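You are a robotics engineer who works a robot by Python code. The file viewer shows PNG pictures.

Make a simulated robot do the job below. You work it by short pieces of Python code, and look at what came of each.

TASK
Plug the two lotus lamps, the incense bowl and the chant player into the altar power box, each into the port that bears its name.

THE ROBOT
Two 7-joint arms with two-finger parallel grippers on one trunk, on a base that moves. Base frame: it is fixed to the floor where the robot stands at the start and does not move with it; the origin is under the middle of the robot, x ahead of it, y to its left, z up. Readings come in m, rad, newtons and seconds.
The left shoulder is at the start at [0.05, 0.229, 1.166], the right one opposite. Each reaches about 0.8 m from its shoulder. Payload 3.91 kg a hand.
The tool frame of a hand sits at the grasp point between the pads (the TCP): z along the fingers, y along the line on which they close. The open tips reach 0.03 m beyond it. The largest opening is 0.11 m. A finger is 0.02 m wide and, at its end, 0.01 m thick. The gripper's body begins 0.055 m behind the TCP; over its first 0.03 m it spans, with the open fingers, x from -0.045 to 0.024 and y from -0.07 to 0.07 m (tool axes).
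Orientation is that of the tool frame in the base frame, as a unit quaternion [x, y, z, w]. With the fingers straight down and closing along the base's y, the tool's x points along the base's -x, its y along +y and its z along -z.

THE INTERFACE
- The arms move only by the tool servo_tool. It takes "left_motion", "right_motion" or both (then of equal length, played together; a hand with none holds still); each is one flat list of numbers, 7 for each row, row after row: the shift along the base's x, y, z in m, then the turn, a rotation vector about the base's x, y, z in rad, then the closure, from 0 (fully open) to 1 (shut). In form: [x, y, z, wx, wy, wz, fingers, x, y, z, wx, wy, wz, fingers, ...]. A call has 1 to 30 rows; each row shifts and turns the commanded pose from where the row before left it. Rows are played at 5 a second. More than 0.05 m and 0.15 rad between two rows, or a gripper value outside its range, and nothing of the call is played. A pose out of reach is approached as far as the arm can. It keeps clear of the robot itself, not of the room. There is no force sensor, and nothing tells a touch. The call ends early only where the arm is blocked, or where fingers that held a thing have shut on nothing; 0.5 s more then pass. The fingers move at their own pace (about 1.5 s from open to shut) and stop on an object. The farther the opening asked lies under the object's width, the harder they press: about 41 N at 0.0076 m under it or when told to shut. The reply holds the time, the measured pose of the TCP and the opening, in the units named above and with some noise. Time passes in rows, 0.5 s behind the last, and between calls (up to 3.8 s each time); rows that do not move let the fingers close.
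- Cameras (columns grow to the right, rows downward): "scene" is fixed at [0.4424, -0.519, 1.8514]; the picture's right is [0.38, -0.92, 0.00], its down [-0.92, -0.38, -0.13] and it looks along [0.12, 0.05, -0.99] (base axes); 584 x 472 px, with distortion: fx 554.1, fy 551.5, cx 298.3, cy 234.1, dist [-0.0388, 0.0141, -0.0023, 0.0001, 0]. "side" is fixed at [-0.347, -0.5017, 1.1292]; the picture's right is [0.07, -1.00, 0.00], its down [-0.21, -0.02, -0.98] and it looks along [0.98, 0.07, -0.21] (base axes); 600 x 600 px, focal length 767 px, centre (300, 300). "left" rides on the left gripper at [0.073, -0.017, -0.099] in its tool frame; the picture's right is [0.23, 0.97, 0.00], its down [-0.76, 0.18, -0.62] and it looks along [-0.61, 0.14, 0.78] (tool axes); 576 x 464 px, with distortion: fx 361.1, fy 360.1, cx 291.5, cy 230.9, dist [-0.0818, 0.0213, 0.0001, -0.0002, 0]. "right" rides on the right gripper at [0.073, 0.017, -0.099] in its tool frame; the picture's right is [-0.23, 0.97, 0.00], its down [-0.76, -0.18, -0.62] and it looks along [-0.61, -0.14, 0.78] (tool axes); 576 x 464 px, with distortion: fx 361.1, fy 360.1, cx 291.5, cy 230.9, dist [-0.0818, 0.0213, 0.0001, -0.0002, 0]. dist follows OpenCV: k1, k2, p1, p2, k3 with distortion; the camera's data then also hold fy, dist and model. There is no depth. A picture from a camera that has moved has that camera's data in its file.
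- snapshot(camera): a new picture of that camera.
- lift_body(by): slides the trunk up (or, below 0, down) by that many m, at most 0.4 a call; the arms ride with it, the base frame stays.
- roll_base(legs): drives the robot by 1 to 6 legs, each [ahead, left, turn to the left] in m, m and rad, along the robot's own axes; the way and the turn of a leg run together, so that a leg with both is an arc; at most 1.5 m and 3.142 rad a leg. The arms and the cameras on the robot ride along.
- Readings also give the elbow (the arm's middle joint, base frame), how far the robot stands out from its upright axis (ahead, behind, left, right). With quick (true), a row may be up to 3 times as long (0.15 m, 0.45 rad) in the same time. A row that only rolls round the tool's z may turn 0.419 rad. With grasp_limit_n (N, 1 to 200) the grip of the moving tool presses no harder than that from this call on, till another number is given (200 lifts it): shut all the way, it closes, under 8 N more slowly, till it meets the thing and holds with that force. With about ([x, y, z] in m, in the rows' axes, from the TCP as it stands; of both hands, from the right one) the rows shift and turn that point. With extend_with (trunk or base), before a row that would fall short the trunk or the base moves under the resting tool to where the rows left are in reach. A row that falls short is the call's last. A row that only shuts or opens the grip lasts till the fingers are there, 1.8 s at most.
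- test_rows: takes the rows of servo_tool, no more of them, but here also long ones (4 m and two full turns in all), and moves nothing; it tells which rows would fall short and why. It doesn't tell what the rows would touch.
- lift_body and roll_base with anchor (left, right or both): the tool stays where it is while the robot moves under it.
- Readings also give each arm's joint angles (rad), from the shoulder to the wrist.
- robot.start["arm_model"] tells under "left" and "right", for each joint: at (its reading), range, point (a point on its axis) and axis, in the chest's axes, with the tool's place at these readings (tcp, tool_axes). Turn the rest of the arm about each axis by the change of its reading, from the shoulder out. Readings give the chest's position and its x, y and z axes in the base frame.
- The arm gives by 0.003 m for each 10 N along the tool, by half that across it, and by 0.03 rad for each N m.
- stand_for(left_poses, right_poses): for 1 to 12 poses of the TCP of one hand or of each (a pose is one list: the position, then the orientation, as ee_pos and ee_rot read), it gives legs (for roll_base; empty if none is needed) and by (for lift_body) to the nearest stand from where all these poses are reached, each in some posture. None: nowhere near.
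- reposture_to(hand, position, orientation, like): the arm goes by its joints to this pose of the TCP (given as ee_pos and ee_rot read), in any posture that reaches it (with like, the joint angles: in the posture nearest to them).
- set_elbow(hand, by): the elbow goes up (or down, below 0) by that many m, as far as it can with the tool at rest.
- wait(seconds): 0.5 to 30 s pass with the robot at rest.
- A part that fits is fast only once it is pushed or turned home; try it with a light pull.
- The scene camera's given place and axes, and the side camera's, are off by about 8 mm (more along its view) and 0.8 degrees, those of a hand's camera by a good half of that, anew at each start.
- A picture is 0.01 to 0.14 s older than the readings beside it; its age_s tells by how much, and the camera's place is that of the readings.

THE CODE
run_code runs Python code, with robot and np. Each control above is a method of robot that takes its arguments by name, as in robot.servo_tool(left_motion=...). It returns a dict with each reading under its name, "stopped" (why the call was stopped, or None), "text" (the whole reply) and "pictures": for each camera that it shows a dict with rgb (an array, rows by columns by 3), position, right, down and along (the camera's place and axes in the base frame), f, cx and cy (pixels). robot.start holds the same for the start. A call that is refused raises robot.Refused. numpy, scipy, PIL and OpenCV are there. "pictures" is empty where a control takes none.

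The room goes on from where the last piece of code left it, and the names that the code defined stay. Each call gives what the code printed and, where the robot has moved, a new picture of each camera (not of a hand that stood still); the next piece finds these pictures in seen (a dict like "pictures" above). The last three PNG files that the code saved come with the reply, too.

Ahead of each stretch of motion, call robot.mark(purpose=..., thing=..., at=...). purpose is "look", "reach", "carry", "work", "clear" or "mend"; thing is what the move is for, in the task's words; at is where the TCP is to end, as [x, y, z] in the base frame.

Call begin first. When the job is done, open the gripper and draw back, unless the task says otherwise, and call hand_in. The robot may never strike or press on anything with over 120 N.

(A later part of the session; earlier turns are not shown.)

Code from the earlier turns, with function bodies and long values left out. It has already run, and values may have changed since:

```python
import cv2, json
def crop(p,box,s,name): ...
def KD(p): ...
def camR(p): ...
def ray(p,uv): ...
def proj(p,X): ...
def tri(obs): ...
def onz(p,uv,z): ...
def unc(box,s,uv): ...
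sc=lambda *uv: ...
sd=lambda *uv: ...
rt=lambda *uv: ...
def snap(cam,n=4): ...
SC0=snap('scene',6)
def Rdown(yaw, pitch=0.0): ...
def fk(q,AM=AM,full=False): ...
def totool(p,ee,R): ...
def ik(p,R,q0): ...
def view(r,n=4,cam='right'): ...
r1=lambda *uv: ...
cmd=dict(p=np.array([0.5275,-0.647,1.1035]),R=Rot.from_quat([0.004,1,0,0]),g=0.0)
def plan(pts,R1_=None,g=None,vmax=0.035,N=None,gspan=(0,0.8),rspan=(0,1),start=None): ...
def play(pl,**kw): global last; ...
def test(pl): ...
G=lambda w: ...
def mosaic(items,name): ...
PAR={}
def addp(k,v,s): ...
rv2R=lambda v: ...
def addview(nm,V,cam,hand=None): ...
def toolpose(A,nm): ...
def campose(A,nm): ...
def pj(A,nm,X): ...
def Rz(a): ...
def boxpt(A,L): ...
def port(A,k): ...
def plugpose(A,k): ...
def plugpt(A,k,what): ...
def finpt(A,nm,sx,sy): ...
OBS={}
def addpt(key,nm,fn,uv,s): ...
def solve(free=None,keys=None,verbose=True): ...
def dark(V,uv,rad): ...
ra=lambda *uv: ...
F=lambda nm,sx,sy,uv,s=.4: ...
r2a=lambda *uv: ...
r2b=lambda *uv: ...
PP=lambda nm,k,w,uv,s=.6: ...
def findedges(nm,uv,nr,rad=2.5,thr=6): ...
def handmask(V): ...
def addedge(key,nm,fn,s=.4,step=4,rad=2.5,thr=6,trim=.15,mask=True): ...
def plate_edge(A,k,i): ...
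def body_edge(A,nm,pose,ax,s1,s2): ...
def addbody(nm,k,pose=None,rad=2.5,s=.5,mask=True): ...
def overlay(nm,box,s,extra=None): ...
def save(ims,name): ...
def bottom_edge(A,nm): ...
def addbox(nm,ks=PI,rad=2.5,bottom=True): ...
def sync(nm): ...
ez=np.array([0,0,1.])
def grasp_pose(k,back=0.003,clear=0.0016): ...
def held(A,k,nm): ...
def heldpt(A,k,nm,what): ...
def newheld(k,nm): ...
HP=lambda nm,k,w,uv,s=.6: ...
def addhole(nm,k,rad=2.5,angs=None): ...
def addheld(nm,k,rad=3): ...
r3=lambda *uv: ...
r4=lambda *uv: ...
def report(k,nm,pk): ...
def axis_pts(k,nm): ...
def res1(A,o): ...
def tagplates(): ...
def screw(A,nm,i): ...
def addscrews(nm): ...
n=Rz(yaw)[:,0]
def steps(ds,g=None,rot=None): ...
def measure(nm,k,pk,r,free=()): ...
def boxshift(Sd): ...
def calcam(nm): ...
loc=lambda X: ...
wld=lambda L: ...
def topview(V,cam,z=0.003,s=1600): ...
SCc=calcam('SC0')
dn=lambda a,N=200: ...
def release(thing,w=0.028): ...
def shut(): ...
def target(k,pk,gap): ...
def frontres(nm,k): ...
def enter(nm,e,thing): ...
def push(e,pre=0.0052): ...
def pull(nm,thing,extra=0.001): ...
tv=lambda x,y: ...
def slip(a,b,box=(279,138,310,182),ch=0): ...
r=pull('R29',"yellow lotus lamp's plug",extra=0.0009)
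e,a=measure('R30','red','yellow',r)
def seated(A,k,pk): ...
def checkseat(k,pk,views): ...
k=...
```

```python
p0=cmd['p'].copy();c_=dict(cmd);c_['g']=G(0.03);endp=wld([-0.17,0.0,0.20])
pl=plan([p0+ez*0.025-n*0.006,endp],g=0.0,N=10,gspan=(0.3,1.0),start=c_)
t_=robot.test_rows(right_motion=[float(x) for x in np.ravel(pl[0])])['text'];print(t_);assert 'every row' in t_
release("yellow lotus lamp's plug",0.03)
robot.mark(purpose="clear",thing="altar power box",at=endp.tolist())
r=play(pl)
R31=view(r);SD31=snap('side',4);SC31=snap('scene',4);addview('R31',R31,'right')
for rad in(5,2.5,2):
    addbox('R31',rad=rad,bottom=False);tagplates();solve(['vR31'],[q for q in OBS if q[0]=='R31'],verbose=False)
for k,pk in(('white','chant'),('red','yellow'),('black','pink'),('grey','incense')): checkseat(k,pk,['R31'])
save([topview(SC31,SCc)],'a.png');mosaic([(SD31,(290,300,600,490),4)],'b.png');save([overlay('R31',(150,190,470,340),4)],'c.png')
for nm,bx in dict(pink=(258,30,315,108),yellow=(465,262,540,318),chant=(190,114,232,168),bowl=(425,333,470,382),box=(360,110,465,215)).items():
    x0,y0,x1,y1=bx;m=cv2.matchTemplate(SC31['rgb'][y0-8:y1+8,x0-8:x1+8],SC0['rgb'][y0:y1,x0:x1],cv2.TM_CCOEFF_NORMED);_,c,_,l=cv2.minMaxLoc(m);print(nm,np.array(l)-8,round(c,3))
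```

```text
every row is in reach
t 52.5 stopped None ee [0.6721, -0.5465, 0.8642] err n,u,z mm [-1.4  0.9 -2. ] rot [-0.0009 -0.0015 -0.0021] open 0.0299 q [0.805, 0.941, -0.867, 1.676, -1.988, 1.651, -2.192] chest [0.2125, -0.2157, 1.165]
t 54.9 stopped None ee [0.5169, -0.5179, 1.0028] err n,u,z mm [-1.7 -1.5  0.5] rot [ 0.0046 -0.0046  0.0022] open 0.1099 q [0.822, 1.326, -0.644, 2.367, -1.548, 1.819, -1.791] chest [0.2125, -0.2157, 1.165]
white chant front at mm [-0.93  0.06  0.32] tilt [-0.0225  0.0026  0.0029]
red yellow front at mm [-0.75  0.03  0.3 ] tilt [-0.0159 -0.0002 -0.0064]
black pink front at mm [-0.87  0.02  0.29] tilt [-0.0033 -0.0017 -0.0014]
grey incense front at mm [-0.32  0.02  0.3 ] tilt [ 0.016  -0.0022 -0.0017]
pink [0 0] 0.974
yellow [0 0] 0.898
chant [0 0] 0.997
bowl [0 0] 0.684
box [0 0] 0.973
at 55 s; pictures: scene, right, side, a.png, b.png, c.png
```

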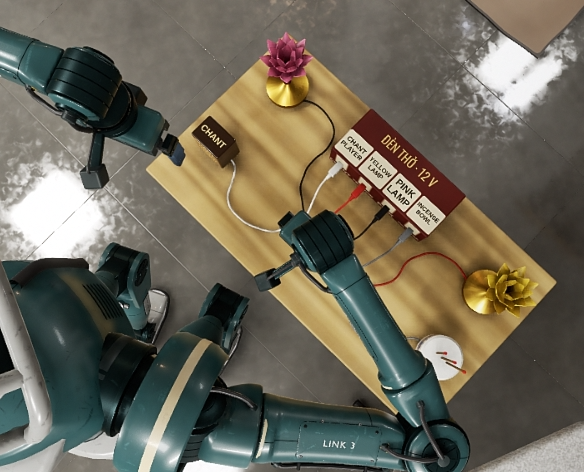

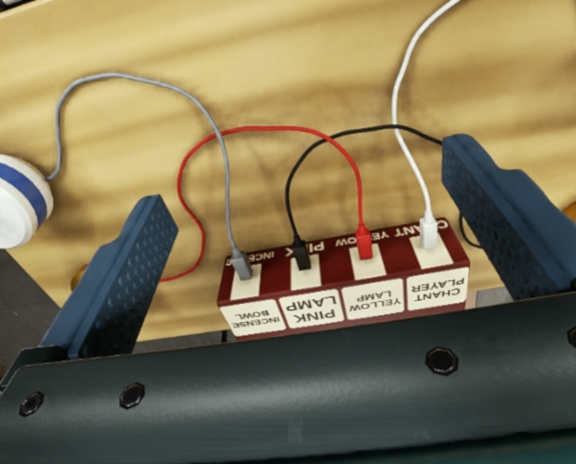

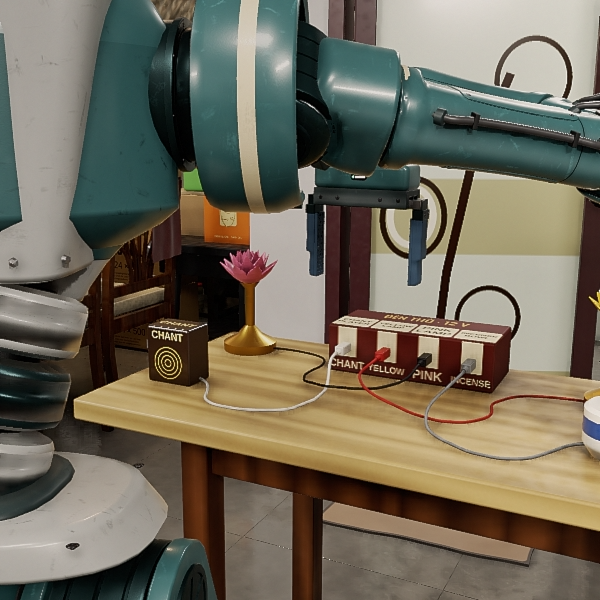

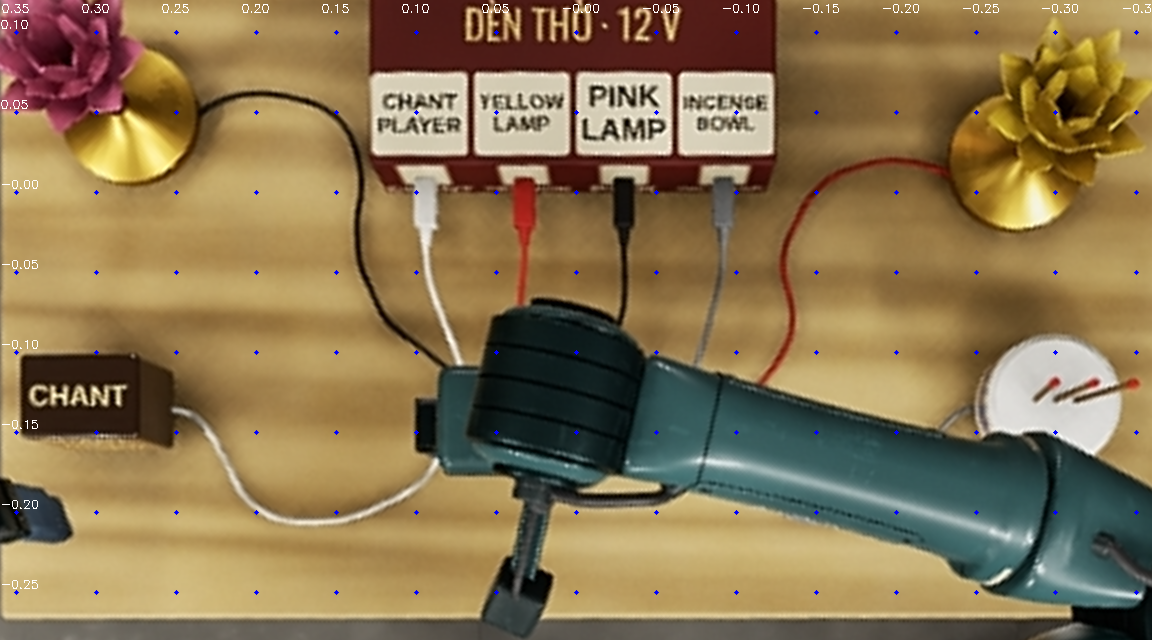

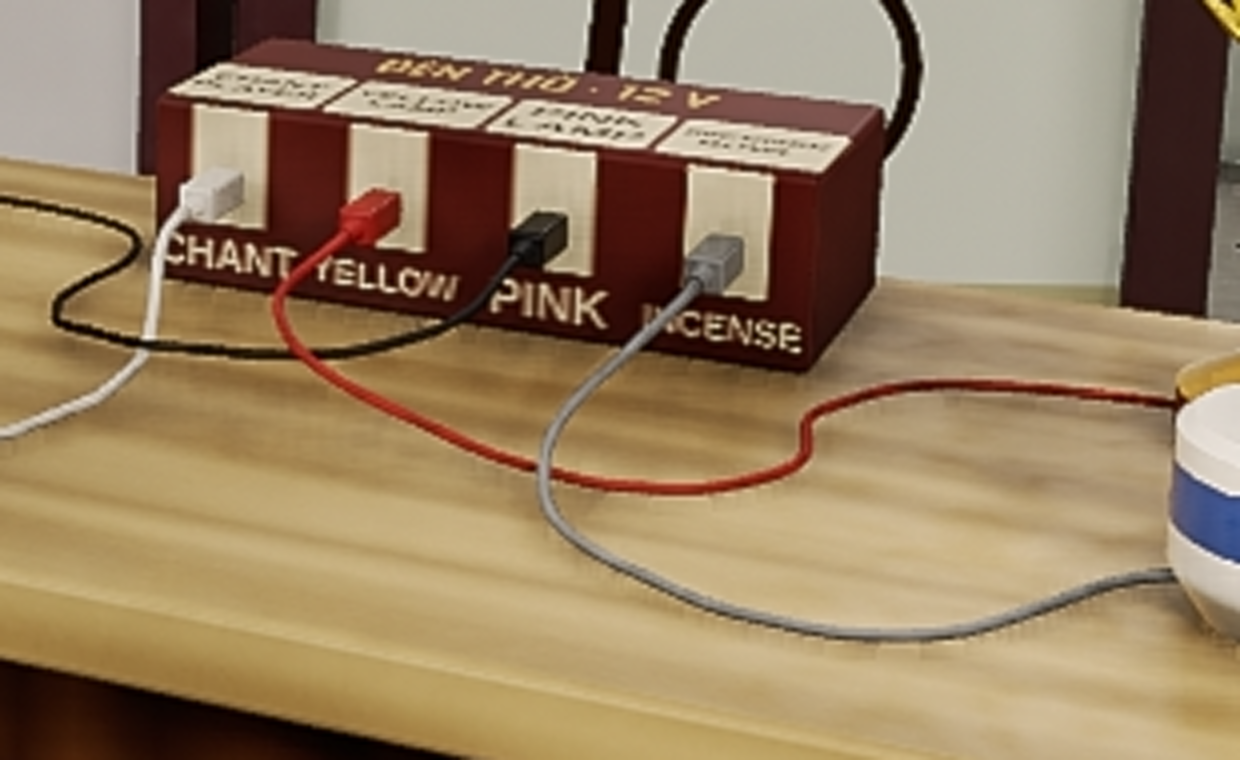

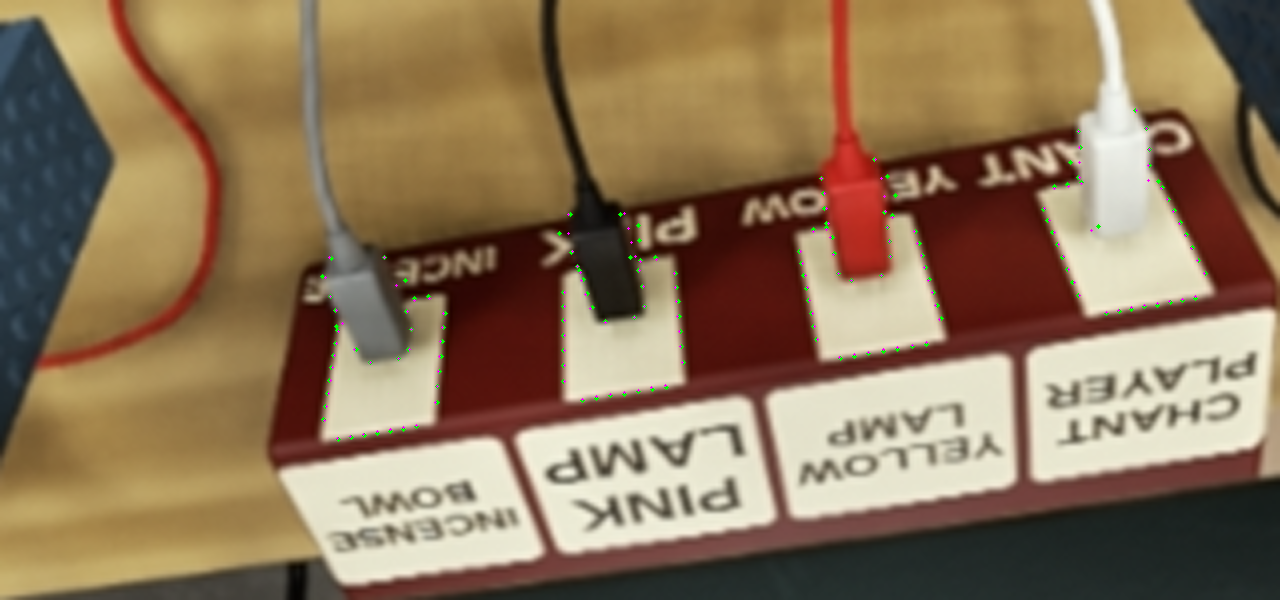

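Request:
hand_in()

```text
Handed in.
```

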